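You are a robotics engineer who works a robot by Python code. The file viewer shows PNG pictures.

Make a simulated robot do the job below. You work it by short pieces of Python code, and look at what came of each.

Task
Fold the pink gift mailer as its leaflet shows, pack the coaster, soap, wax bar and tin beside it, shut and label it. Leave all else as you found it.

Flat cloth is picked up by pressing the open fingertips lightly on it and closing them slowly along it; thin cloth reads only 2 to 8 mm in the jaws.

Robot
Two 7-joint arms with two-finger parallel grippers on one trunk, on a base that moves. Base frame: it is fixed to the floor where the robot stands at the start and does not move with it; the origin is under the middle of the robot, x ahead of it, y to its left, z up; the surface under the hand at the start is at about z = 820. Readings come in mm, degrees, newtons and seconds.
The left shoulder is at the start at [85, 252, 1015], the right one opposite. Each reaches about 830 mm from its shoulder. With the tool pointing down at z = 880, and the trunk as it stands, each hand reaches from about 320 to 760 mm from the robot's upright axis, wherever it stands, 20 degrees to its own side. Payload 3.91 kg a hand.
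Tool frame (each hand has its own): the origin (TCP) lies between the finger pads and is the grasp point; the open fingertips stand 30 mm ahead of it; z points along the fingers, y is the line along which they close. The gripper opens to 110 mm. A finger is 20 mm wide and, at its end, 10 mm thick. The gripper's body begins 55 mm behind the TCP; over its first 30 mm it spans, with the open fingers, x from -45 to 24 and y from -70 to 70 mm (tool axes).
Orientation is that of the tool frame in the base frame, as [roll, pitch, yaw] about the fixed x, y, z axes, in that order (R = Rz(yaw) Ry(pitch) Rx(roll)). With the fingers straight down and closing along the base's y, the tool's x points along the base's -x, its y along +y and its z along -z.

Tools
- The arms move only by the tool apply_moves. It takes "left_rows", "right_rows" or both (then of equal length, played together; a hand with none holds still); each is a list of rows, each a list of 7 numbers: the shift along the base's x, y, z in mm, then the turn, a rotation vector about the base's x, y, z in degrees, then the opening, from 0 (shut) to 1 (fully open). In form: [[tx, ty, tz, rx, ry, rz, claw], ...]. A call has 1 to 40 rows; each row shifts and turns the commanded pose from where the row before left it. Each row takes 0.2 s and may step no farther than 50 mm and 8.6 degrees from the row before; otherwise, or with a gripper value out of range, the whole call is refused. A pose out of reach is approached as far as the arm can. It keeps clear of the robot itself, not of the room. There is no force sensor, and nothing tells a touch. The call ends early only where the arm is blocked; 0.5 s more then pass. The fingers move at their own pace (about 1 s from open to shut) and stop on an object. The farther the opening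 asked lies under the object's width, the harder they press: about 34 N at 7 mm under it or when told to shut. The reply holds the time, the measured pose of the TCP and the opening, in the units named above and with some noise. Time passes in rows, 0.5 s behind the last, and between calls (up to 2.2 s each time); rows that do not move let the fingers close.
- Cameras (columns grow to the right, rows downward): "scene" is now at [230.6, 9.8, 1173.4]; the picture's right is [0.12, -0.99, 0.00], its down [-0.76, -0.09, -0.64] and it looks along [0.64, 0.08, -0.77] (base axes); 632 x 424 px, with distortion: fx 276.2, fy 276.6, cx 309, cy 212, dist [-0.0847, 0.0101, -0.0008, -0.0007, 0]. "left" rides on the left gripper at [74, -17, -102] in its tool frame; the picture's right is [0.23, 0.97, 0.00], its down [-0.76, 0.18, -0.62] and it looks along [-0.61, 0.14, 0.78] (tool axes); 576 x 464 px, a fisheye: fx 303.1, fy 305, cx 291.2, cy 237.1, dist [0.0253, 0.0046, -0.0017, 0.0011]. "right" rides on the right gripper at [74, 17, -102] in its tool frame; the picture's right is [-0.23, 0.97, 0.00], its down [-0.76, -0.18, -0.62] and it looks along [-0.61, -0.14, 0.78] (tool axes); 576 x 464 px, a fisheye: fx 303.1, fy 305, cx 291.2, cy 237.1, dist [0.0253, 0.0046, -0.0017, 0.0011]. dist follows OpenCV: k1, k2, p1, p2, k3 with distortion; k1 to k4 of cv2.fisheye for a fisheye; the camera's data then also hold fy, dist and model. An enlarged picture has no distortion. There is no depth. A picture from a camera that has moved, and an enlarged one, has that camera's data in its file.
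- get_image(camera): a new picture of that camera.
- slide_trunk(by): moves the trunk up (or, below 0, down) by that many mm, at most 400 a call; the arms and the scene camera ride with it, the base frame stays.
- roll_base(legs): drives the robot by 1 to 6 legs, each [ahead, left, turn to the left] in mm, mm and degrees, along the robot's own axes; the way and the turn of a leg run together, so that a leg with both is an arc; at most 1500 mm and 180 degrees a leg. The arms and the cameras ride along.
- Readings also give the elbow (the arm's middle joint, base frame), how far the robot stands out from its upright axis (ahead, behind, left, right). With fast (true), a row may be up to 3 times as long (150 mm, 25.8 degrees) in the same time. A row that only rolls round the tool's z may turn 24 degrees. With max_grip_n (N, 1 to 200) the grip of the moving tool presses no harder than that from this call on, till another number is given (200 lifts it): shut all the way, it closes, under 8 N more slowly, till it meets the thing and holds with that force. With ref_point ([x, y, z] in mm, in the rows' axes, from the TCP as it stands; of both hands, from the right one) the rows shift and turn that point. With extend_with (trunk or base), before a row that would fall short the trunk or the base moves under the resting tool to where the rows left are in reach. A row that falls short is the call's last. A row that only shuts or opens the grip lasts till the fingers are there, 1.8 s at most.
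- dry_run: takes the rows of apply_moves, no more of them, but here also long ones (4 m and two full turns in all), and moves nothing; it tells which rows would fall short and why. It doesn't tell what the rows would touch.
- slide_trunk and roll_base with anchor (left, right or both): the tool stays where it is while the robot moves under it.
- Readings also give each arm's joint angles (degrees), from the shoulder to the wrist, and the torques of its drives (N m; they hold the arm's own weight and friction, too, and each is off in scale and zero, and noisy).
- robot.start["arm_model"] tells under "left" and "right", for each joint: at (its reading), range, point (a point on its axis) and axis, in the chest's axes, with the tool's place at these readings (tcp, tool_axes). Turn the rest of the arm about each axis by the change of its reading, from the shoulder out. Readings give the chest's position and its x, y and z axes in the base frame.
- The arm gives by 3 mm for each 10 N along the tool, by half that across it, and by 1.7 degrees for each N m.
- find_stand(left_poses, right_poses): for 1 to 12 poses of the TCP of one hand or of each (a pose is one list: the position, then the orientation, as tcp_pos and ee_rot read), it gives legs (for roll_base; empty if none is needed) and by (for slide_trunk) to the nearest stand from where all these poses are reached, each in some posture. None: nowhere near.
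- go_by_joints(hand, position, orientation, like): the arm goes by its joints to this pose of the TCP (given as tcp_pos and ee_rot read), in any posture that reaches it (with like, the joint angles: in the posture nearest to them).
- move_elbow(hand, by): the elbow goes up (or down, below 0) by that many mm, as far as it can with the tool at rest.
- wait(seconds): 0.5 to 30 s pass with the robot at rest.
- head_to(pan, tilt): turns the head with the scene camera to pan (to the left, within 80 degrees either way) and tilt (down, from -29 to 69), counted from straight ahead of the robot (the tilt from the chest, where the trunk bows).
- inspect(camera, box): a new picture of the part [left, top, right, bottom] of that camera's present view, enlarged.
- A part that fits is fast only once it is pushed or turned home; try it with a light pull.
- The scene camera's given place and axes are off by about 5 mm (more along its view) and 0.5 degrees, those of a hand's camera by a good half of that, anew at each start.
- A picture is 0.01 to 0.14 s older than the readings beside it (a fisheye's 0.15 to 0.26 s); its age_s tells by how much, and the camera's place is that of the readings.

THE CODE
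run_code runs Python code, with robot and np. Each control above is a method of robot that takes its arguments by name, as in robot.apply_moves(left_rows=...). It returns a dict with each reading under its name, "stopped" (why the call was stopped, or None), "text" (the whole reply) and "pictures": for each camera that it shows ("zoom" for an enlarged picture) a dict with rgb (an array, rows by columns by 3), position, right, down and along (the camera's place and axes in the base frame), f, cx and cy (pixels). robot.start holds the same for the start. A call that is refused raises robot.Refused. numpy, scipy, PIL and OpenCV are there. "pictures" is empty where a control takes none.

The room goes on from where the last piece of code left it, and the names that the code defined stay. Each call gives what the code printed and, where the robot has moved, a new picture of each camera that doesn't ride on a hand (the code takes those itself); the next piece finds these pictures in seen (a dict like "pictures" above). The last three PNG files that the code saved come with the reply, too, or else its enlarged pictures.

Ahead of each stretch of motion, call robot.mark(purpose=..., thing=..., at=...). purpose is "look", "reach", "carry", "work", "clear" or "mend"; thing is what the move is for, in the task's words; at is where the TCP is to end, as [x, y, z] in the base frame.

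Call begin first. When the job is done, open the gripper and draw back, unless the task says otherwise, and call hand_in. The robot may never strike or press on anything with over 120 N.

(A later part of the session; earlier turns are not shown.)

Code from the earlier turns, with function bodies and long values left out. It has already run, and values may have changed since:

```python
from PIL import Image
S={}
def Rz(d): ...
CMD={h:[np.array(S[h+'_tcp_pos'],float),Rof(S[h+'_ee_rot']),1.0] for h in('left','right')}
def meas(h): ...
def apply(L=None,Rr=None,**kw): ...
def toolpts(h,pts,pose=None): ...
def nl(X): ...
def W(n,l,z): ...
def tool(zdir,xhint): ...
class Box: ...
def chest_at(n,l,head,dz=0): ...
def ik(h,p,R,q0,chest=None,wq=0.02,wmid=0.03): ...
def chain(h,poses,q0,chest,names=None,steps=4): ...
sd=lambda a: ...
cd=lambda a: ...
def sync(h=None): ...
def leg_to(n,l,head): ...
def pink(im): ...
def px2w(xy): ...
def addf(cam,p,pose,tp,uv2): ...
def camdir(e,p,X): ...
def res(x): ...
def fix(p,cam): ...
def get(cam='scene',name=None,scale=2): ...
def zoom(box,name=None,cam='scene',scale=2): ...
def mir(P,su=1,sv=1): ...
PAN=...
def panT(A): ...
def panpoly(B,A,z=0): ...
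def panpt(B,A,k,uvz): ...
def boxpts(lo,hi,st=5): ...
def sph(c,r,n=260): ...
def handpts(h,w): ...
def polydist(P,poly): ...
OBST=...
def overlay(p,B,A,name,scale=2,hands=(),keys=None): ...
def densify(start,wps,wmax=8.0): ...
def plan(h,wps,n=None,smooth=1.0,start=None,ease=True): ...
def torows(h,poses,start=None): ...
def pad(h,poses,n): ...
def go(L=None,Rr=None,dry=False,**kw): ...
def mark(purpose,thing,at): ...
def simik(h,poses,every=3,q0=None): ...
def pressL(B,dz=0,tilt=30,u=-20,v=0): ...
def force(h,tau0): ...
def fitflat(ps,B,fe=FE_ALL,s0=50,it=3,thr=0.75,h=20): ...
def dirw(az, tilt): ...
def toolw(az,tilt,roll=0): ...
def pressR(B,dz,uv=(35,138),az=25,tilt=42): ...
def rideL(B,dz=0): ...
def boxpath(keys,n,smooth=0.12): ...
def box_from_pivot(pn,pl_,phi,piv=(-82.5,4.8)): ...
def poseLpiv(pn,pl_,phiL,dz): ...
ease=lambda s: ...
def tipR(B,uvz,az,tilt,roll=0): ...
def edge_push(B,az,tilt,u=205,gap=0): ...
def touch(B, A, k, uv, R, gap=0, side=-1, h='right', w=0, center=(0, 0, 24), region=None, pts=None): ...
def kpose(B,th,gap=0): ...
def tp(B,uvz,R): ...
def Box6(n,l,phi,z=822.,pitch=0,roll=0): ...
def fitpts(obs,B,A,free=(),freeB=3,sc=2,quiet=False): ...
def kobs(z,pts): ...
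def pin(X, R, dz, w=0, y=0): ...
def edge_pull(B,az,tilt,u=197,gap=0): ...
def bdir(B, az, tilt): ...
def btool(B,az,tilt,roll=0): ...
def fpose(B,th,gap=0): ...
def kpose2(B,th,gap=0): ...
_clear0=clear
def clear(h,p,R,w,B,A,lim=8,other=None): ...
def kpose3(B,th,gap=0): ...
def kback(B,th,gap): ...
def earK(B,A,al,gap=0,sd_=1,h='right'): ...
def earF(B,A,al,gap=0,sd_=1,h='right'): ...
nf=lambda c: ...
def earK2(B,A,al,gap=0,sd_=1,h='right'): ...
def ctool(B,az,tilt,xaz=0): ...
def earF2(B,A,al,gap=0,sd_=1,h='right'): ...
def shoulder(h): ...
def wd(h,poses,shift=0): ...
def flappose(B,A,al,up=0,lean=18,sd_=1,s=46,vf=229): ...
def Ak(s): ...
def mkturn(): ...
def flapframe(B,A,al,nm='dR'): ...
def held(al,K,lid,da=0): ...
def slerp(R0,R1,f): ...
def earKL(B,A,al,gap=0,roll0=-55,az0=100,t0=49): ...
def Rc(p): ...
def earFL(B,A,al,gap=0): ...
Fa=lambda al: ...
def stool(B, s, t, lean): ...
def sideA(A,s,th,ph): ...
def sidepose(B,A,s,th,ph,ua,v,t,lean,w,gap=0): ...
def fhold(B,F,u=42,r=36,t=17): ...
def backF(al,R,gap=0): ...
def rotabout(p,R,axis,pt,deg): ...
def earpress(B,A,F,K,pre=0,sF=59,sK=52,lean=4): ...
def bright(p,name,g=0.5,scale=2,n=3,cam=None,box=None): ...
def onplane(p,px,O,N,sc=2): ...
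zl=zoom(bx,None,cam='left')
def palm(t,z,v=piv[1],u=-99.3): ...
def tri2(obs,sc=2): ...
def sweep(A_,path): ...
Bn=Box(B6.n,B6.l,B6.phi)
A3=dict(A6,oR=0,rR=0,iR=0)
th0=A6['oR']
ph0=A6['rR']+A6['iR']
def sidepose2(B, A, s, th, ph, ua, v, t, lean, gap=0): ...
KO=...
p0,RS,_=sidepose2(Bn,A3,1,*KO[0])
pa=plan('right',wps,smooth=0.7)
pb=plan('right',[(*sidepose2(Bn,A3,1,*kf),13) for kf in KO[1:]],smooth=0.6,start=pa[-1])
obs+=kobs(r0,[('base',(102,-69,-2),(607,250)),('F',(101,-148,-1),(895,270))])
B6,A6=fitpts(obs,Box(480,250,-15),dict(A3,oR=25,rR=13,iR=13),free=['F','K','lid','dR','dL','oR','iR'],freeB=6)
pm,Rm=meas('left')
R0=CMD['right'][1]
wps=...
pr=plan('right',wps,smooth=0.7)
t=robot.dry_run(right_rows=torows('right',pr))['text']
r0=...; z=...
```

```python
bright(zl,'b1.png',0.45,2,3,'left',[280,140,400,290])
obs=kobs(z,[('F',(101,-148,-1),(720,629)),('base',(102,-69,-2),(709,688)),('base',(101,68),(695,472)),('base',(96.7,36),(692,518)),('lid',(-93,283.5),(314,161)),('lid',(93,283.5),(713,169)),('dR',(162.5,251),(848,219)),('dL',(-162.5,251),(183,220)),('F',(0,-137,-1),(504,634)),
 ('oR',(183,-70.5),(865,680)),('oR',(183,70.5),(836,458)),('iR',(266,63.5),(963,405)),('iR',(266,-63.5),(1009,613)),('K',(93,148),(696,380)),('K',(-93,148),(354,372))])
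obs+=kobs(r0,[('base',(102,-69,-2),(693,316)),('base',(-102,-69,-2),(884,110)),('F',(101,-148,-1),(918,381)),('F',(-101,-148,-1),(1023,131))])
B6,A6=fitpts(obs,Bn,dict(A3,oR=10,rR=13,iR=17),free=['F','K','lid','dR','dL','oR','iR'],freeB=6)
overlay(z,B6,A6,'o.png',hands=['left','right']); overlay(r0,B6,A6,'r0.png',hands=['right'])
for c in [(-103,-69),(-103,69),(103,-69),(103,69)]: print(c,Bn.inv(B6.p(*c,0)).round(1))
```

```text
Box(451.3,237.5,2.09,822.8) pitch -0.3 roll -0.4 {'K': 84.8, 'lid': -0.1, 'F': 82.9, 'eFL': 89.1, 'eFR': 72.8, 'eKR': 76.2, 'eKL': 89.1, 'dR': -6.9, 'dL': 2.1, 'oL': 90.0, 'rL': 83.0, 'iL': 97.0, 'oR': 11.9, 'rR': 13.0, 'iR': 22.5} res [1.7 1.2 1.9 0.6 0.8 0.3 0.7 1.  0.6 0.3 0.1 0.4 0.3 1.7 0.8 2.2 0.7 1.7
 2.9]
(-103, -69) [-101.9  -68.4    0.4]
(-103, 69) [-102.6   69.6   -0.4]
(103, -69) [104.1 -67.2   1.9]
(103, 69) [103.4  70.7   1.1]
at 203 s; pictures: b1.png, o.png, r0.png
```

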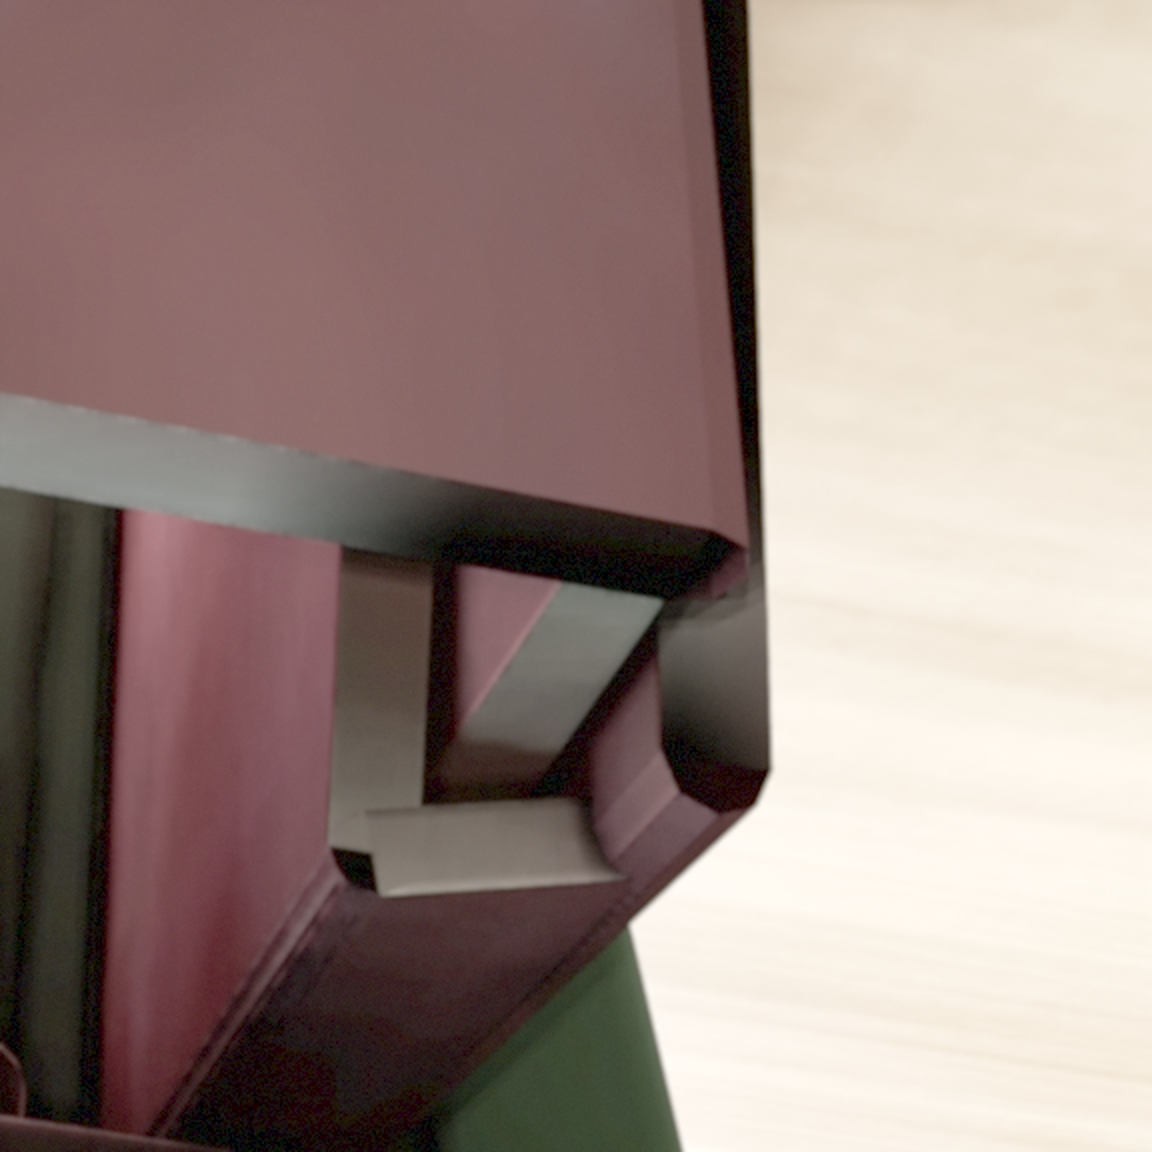

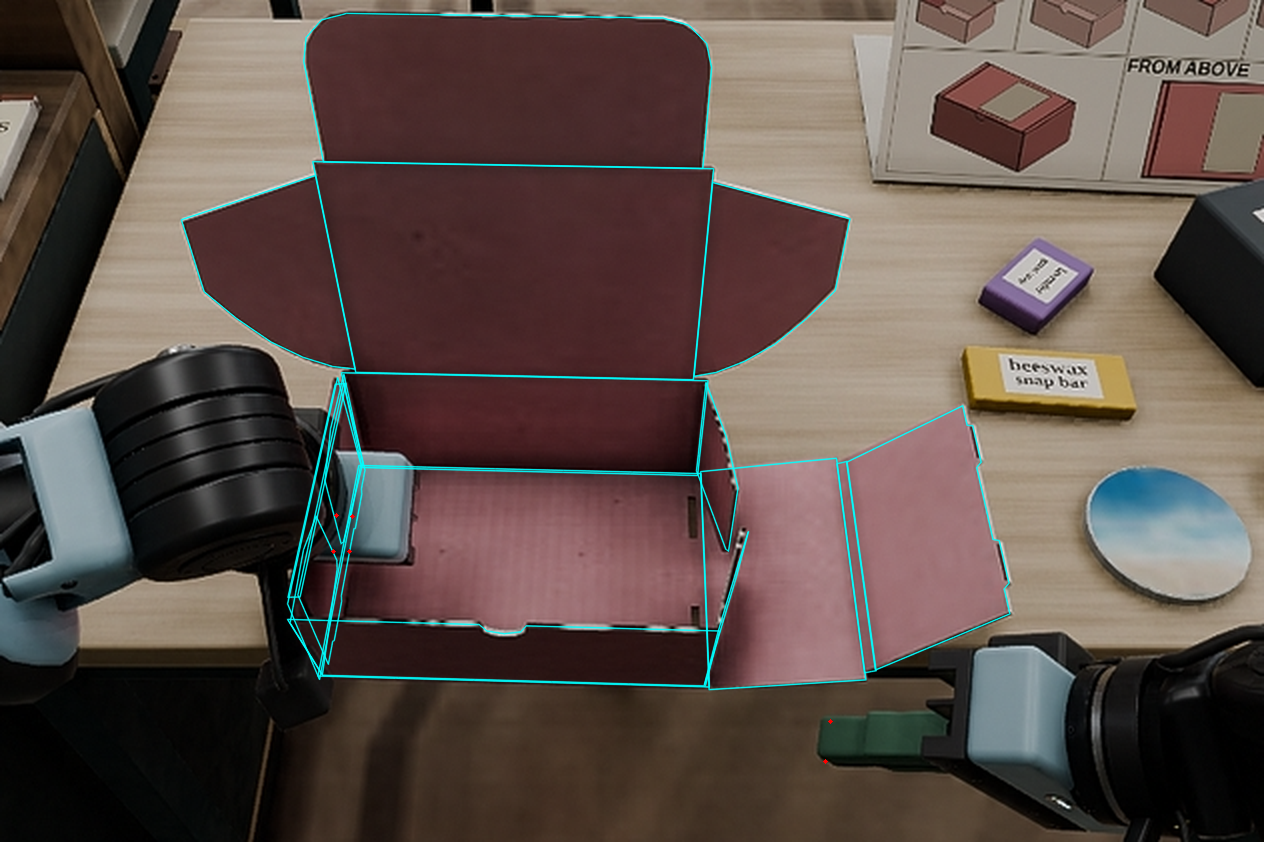

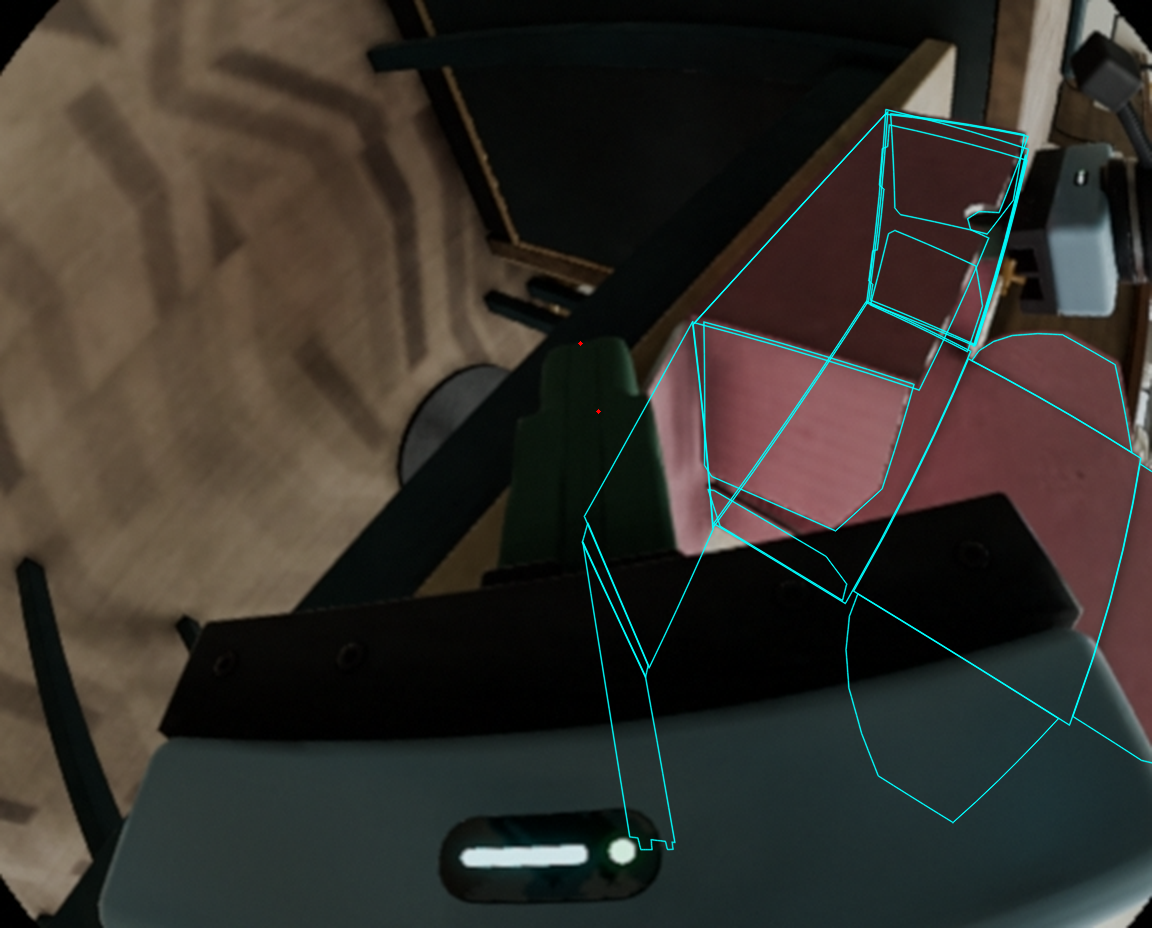

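```python
import inspect as _insp
Bn=Box(451.3,237.5,2.09); A3=dict(A6)
print(A6)
Z0=zoom([200,110,440,310],'z0.png','scene')
```

```text
{'K': 84.8456574426024, 'lid': -0.1415393820320302, 'F': 82.89282882117985, 'eFL': np.float64(89.10471701342988), 'eFR': 72.83683556432416, 'eKR': 76.15574475370379, 'eKL': np.float64(89.10471701342988), 'dR': -6.873273847721008, 'dL': 2.1125509280814785, 'oL': 90, 'rL': 83, 'iL': 97, 'oR': 11.852968789110397, 'rR': 13, 'iR': 22.524450790045098}
at 203 s; pictures: z0.png
```

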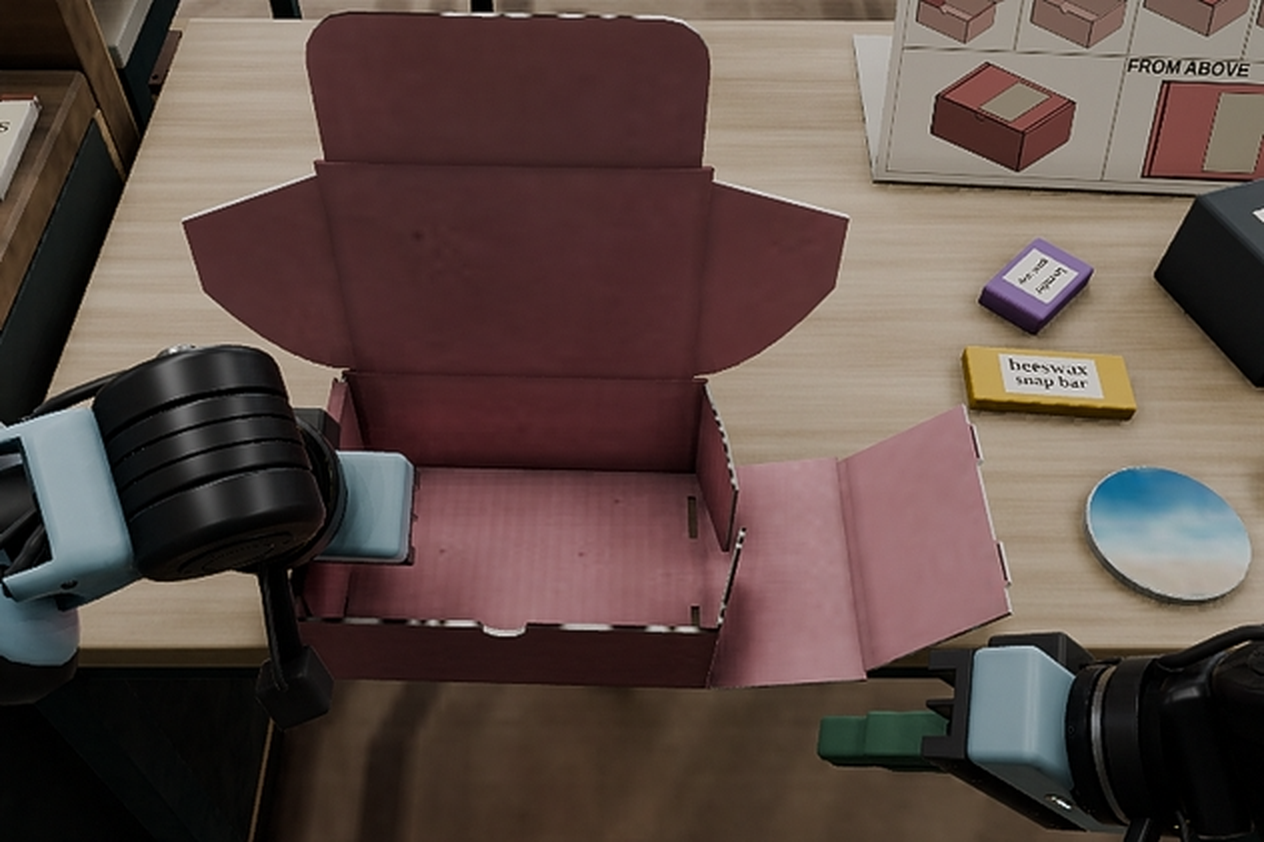

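```python
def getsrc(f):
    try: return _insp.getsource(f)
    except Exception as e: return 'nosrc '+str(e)
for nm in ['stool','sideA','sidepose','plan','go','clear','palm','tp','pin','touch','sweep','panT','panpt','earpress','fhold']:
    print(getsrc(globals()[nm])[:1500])
Lp=get('left','l.png'); Rp=get('right','r.png')
```

```text
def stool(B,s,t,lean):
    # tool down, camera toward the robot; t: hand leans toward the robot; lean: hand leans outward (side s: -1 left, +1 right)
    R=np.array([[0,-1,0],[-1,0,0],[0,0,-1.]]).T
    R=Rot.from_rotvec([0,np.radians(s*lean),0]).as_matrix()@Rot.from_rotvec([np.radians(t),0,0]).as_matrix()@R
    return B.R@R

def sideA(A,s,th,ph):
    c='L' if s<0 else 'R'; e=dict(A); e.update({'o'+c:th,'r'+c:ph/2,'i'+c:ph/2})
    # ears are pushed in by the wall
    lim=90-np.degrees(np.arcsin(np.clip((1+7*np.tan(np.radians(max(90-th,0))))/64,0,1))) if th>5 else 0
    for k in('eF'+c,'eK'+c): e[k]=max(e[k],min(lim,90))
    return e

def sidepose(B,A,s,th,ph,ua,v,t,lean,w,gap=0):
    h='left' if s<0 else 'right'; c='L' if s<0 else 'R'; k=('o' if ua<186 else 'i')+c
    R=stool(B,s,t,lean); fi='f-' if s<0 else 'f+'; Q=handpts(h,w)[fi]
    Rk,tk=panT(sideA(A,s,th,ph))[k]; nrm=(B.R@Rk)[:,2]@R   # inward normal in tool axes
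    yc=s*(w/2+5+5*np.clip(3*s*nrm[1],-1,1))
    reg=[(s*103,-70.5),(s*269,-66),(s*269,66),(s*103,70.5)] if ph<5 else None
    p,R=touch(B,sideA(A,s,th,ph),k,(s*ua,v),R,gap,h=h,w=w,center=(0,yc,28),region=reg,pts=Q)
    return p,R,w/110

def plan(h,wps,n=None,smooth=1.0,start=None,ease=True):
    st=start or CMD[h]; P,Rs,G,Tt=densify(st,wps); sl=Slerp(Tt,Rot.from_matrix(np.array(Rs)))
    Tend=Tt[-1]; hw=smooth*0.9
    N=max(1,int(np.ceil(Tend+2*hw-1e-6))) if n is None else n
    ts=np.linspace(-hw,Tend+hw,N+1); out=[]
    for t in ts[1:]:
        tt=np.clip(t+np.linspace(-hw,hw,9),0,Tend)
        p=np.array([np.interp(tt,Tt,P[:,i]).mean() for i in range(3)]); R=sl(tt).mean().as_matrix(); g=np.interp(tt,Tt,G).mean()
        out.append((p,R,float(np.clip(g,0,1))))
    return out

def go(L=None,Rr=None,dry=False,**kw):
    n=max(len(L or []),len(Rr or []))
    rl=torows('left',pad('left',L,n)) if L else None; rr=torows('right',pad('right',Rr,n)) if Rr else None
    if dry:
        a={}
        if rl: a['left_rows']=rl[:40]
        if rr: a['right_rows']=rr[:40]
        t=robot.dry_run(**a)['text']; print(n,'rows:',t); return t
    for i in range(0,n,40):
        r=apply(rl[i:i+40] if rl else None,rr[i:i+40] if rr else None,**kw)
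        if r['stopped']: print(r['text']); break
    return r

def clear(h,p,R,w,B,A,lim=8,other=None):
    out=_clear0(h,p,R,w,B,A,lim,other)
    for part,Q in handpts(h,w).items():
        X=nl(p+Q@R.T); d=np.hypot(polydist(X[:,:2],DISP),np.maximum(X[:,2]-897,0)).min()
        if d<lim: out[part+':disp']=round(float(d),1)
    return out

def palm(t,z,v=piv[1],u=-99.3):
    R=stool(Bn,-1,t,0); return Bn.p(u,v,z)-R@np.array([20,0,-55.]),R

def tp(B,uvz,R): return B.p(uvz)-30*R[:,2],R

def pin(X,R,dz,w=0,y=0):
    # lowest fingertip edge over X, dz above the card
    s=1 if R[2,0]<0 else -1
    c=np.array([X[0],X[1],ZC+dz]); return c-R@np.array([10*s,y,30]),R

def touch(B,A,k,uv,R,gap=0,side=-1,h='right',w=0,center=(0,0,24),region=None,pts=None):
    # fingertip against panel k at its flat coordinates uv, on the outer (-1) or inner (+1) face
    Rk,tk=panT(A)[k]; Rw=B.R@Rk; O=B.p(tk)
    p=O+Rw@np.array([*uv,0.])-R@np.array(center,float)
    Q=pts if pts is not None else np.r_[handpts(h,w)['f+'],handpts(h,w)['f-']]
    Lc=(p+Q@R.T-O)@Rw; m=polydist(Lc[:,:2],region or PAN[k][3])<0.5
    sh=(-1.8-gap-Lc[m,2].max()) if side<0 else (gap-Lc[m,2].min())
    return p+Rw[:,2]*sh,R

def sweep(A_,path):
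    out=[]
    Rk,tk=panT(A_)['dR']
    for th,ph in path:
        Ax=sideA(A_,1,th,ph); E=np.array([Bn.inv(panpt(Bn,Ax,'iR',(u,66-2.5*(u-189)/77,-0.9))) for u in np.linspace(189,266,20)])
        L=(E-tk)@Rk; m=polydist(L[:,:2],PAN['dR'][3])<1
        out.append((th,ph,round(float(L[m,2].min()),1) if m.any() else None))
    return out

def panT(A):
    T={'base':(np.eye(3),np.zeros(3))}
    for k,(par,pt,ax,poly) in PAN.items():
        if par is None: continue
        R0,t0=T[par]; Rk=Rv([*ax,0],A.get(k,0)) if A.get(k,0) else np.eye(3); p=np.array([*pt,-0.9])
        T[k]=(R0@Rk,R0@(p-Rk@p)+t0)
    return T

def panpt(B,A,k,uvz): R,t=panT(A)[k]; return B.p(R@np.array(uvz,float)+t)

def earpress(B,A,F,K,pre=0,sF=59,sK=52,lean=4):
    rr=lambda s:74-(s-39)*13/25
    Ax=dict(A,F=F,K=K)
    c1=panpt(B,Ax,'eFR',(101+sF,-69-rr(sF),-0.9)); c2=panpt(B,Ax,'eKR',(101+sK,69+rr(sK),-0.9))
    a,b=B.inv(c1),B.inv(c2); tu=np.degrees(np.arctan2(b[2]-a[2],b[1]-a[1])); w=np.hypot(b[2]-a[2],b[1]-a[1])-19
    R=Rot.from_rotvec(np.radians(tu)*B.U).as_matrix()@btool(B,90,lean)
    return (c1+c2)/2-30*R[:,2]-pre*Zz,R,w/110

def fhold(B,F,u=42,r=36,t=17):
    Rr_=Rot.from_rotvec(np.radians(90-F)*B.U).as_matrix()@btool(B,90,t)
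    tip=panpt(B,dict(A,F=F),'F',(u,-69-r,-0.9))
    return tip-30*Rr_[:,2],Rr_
at 203 s; pictures: l.png, r.png
```

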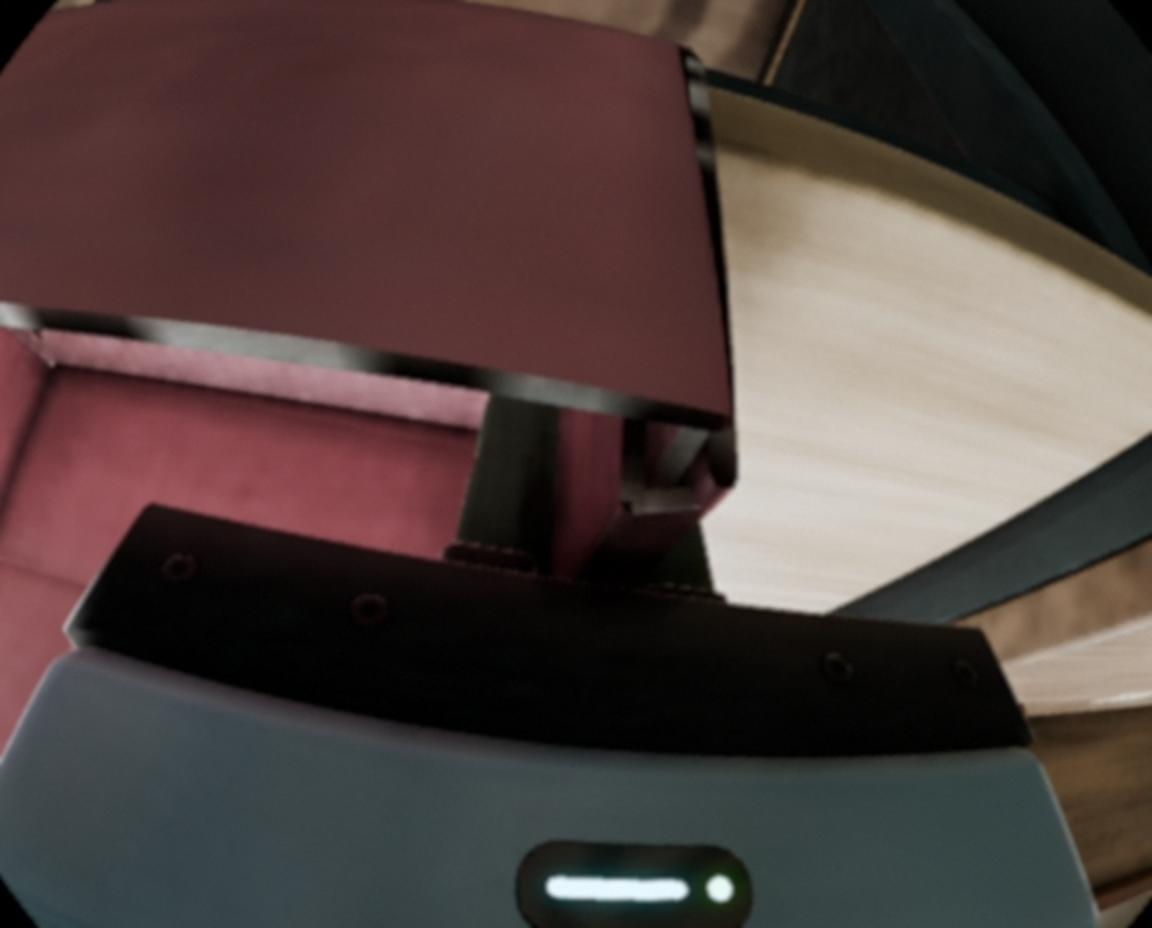

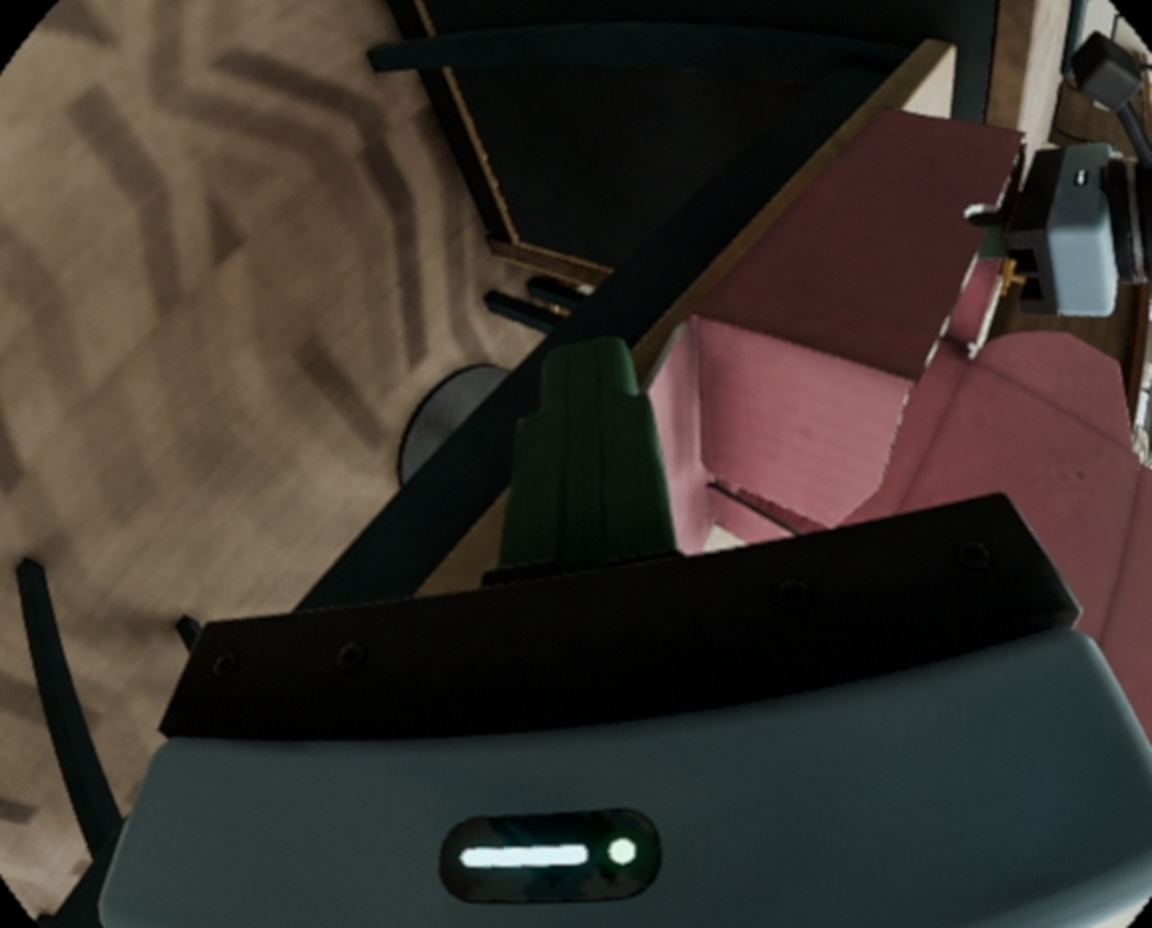

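```python
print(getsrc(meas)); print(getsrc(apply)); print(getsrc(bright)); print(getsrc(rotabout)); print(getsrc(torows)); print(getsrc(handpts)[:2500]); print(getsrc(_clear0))
pm,Rm=meas('left')[:2]
print('L cmd',CMD['left'][0].round(1),'meas',pm.round(1), CMD['left'][2])
print('palm edge',Bn.inv(pm+Rm@np.array([20,0,-55.])).round(1),'tip',Bn.inv(pm+30*Rm[:,2]).round(1))
print((Bn.R.T@Rm).round(3))
print('n of palm edge',nl(pm+Rm@np.array([20,0,-55.])).round(1))
RB0=bright(None,'rb0.png',cam='left',box=[280,140,400,290])
```

```text
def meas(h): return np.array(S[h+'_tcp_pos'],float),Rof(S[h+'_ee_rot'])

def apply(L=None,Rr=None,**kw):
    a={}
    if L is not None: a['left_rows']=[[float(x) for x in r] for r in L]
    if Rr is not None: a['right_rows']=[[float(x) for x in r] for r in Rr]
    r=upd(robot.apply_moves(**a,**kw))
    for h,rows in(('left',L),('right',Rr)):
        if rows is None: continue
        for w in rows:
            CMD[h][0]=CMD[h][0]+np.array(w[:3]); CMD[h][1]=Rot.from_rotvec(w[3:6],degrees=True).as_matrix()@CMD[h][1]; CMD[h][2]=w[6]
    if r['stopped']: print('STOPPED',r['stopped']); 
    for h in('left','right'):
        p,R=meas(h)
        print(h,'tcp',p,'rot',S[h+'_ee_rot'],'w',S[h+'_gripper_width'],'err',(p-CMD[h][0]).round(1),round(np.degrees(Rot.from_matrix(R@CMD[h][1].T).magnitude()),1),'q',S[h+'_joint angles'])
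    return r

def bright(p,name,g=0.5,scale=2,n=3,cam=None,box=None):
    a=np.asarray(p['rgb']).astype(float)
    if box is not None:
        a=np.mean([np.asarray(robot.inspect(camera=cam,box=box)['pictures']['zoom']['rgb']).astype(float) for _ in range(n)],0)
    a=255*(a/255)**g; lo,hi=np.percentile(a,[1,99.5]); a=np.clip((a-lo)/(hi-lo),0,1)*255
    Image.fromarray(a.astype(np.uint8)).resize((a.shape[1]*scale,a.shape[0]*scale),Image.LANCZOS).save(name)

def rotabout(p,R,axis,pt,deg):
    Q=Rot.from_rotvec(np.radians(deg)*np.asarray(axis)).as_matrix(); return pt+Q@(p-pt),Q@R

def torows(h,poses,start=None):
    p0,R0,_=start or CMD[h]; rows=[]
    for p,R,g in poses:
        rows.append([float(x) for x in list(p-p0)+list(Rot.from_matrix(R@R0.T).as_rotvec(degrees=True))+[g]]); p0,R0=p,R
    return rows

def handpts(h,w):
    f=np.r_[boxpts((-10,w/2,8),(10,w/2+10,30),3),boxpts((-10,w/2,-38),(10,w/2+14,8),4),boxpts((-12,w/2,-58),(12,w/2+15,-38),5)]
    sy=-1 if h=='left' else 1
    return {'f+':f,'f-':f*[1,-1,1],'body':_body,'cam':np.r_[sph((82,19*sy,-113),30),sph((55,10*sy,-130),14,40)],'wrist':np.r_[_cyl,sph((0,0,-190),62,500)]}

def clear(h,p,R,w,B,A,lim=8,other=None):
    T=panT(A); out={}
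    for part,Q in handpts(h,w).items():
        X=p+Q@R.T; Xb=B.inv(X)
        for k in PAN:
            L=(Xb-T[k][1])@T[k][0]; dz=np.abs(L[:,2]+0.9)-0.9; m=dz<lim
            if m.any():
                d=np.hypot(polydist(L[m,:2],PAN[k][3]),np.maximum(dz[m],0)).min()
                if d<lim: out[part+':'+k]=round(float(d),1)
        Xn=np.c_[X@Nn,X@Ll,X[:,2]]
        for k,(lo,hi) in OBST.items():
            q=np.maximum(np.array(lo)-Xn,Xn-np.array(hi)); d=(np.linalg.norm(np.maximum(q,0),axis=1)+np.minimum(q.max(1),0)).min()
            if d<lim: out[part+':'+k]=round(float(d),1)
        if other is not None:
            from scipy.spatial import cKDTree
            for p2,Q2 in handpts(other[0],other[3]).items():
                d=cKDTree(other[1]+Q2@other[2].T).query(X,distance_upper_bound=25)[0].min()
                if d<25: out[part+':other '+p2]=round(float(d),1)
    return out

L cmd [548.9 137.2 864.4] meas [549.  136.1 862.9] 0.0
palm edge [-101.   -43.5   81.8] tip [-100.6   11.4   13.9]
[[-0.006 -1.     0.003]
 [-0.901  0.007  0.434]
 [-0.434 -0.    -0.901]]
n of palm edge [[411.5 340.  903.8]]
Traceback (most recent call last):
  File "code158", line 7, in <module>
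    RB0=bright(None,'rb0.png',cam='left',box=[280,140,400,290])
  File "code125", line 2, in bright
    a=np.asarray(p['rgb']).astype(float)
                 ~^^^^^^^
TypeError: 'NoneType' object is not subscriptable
at 203 s; pictures: none, as the robot has not moved
```

```python
def look(cam,box,name,g=0.5,scale=2,n=3):
    ps=[robot.inspect(camera=cam,box=box)['pictures']['zoom'] for _ in range(n)]
    a=np.mean([np.asarray(p['rgb']).astype(float) for p in ps],0)
    a=255*(a/255)**g; lo,hi=np.percentile(a,[0.5,99.7]); a=np.clip((a-lo)/(hi-lo),0,1)*255
    Image.fromarray(a.astype(np.uint8)).resize((a.shape[1]*scale,a.shape[0]*scale),Image.LANCZOS).save(name)
    return ps[-1]
RB0=look('left',[280,140,400,290],'rb0.png')
```

```text
at 203 s; pictures: rb0.png
```

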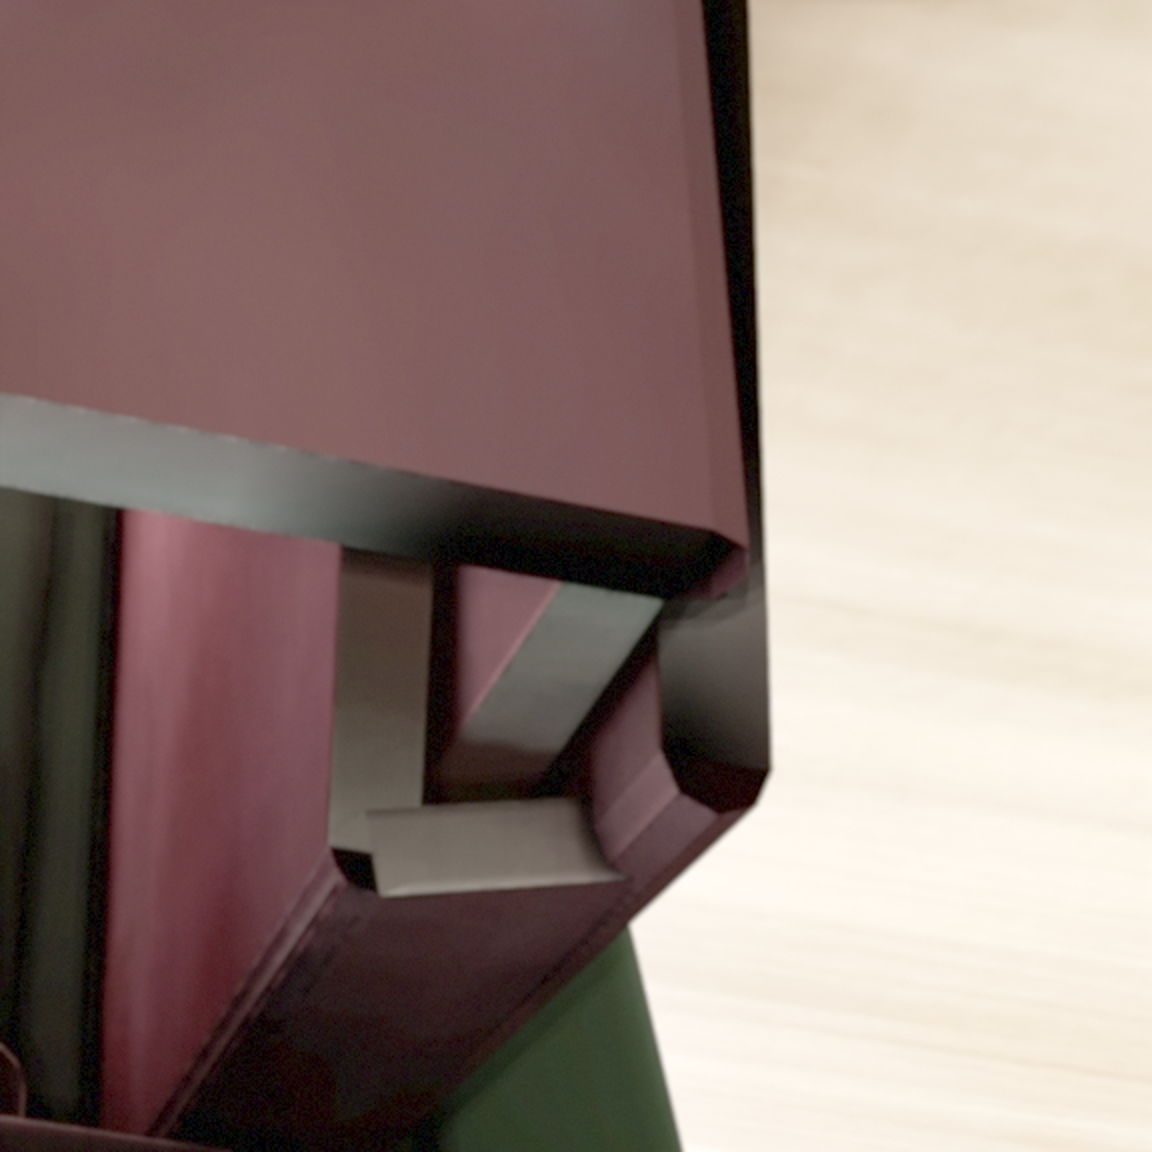

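```python
pL0=meas('left')[0].copy(); RL0=CMD['left'][1].copy(); cL0=CMD['left'][0].copy()
tgt=cL0+np.array([0,0,-24.])+Bn.d(0.6,0,0)
mark('mend','left inner wall of the mailer',tgt)
ps=plan('left',[(tgt,RL0,0,4)],smooth=0.6)
print(len(ps))
r=go(ps,None,max_grip_n=10)
pm,Rm=meas('left')
print('palm edge',Bn.inv(pm+Rm@np.array([20,0,-55.])).round(1),'tip',Bn.inv(pm+30*Rm[:,2]).round(1))
RB1=look('left',[280,140,400,290],'rb1.png')
Z1=zoom([200,110,440,310],'z1.png','scene')
```

```text
8
left tcp [547.3 136.8 859. ] rot [-179.6, 24.8, 154.8] w 9.6 err [-1.3  0.1 18.6] 1.3 q [67.8, 32.6, -71.3, 108.9, 33.8, -85.0, 66.8]
right tcp [331.4 -74.1 854.3] rot [132.8, 10.5, 143.9] w 0.0 err [-3.2 -0.7  0.2] 0.3 q [104.8, 56.1, -133.0, 124.0, 8.4, -11.4, 132.7]
palm edge [-101.2  -44.7   78.5] tip [-100.4    9.1    9.8]
at 205 s; pictures: scene, rb1.png, z1.png
```

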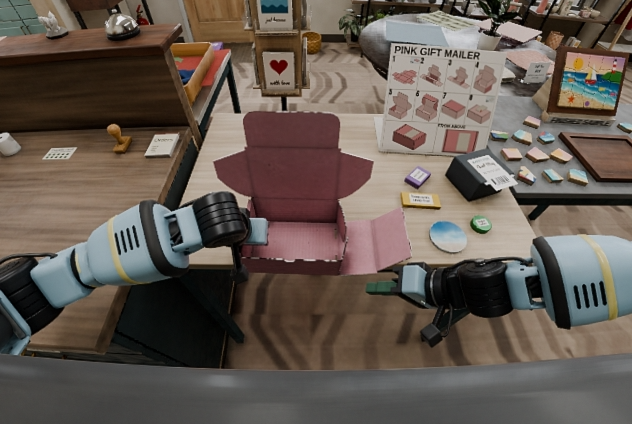

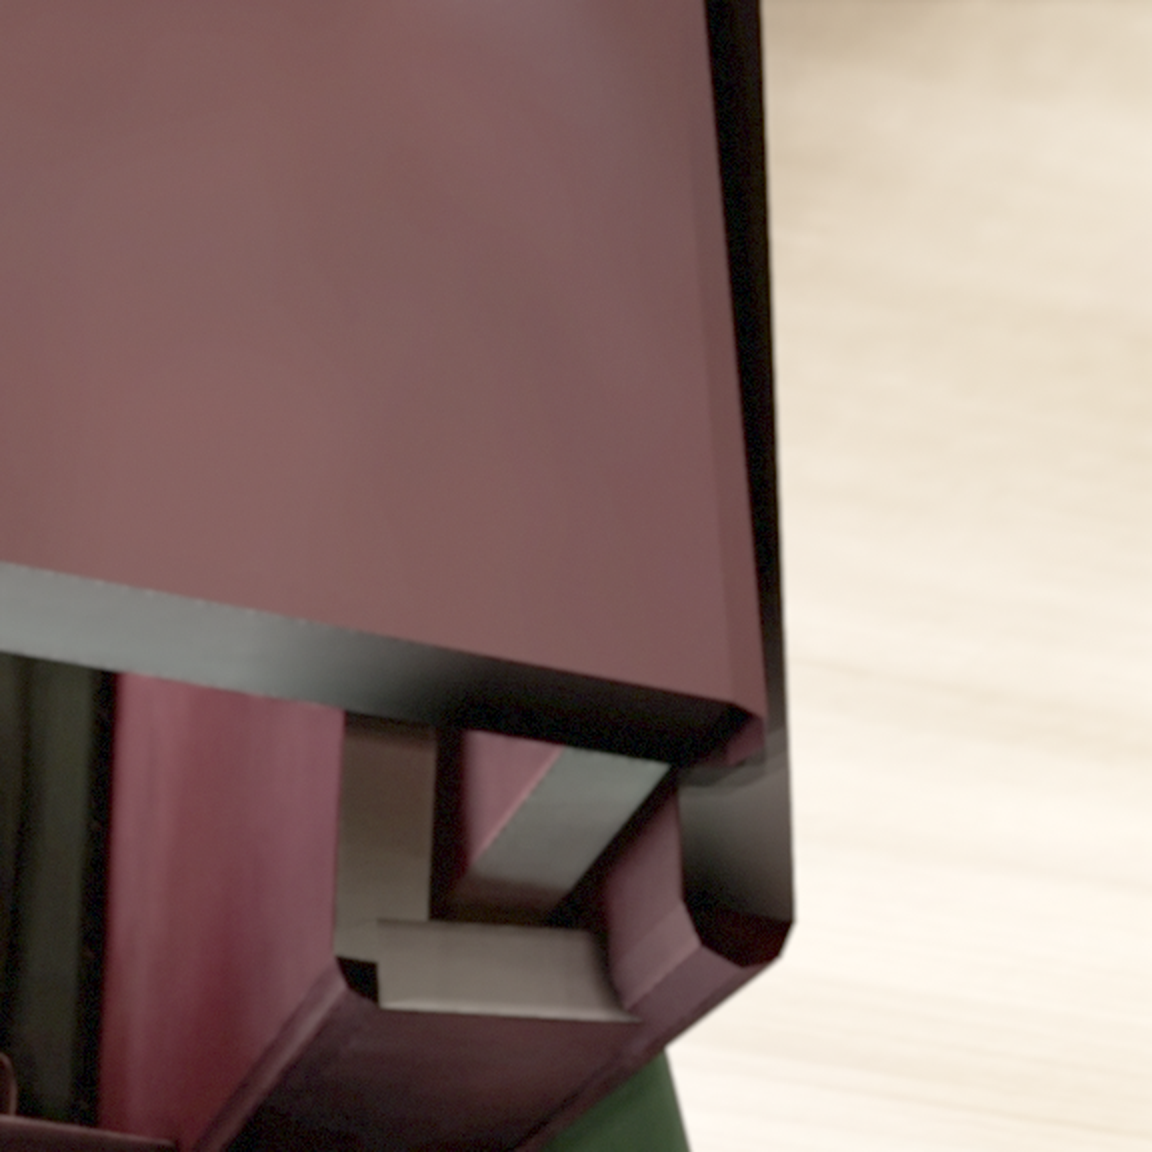

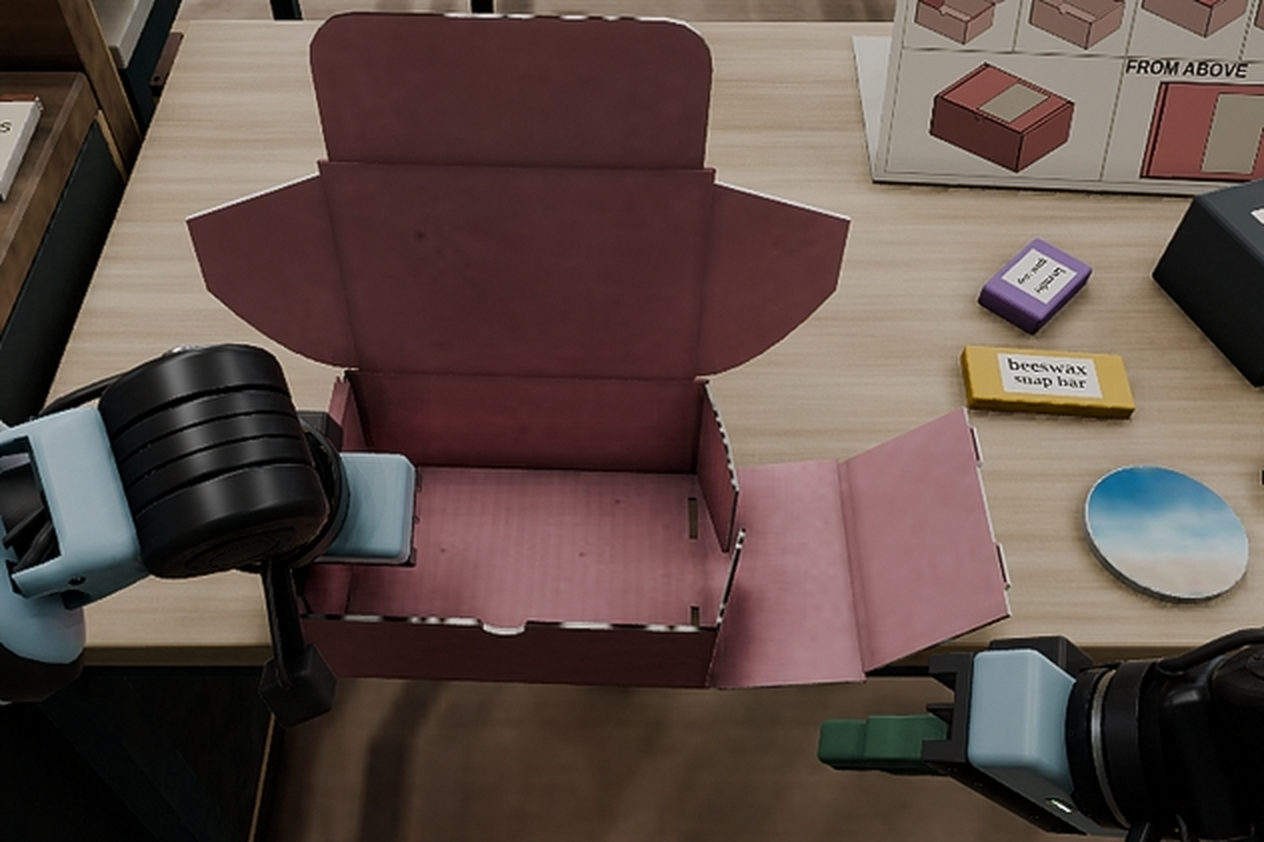

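```python
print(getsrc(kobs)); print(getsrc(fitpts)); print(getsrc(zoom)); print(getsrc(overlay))
for k,v in PAN.items(): print(k,v[0],v[1],v[2],np.round(v[3],1).tolist())
print(OBST)
overlay(Z1,Bn,A3,'ov.png')
```

```text
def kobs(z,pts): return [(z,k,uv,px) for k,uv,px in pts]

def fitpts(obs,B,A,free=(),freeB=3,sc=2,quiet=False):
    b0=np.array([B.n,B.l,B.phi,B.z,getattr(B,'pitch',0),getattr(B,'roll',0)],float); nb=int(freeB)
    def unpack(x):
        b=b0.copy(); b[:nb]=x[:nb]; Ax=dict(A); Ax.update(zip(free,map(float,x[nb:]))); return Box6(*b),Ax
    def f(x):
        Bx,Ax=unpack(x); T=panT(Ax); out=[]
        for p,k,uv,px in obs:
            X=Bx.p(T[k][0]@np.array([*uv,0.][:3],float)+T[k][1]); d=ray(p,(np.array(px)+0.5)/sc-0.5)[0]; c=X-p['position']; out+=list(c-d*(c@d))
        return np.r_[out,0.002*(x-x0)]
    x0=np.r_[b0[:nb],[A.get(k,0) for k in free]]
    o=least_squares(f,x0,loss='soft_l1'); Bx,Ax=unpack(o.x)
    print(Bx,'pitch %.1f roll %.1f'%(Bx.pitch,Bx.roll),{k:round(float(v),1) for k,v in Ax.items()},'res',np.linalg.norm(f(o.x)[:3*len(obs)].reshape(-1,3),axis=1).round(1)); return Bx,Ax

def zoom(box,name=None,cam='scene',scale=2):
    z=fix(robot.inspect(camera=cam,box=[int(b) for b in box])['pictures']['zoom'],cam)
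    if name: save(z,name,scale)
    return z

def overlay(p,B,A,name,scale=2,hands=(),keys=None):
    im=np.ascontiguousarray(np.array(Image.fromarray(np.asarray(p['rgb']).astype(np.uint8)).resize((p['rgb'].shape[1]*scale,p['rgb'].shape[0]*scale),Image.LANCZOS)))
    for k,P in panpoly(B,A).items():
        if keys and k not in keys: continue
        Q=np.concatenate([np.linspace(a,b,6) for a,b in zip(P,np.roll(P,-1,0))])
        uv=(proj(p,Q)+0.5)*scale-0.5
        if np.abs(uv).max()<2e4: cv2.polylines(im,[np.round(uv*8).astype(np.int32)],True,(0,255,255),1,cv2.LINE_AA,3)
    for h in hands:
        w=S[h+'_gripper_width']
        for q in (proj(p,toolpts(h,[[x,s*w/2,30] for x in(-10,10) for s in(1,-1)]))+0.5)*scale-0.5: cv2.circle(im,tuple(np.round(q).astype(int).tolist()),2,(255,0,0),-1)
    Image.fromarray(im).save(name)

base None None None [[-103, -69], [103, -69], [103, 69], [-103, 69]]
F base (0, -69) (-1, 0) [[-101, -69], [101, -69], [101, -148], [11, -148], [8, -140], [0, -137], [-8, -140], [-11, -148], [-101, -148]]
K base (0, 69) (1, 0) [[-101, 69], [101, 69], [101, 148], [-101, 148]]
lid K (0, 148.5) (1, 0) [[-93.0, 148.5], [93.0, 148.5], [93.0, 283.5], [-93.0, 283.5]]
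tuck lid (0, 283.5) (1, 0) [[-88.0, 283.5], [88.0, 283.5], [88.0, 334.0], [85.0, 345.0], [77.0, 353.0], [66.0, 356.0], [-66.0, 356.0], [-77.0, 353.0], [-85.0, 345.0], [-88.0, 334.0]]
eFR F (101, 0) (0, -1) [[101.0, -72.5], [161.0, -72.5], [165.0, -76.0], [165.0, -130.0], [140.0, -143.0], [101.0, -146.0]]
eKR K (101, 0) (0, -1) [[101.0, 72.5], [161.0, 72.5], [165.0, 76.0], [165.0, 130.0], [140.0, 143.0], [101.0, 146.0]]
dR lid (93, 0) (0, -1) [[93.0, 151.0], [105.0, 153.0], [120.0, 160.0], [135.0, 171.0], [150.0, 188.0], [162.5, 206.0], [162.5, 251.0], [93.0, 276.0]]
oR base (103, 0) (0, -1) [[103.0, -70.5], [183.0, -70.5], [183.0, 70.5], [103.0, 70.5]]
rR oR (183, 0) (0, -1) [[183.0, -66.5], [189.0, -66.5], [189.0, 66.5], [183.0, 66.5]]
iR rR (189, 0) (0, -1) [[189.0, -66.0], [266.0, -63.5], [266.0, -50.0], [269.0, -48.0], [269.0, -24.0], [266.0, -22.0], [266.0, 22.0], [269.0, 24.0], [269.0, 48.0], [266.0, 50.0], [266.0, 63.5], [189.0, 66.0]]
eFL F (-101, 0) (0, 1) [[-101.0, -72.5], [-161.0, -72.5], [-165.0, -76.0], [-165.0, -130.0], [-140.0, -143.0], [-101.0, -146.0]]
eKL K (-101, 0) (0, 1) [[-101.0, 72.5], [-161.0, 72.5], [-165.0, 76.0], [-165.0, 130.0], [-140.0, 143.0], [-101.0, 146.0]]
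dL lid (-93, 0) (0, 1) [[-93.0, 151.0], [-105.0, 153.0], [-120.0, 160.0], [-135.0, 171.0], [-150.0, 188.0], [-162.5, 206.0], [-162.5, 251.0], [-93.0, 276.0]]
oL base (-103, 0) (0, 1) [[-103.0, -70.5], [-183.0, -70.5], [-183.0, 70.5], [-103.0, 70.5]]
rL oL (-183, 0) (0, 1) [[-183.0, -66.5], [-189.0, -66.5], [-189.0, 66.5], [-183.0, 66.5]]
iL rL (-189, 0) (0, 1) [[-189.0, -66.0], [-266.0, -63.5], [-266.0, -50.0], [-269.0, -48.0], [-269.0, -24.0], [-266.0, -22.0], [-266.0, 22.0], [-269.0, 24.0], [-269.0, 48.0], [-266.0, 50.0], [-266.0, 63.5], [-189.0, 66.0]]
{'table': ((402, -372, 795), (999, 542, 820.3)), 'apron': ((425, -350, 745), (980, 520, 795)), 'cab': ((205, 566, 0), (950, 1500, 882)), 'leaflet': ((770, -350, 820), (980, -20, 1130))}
at 205 s; pictures: ov.png
```

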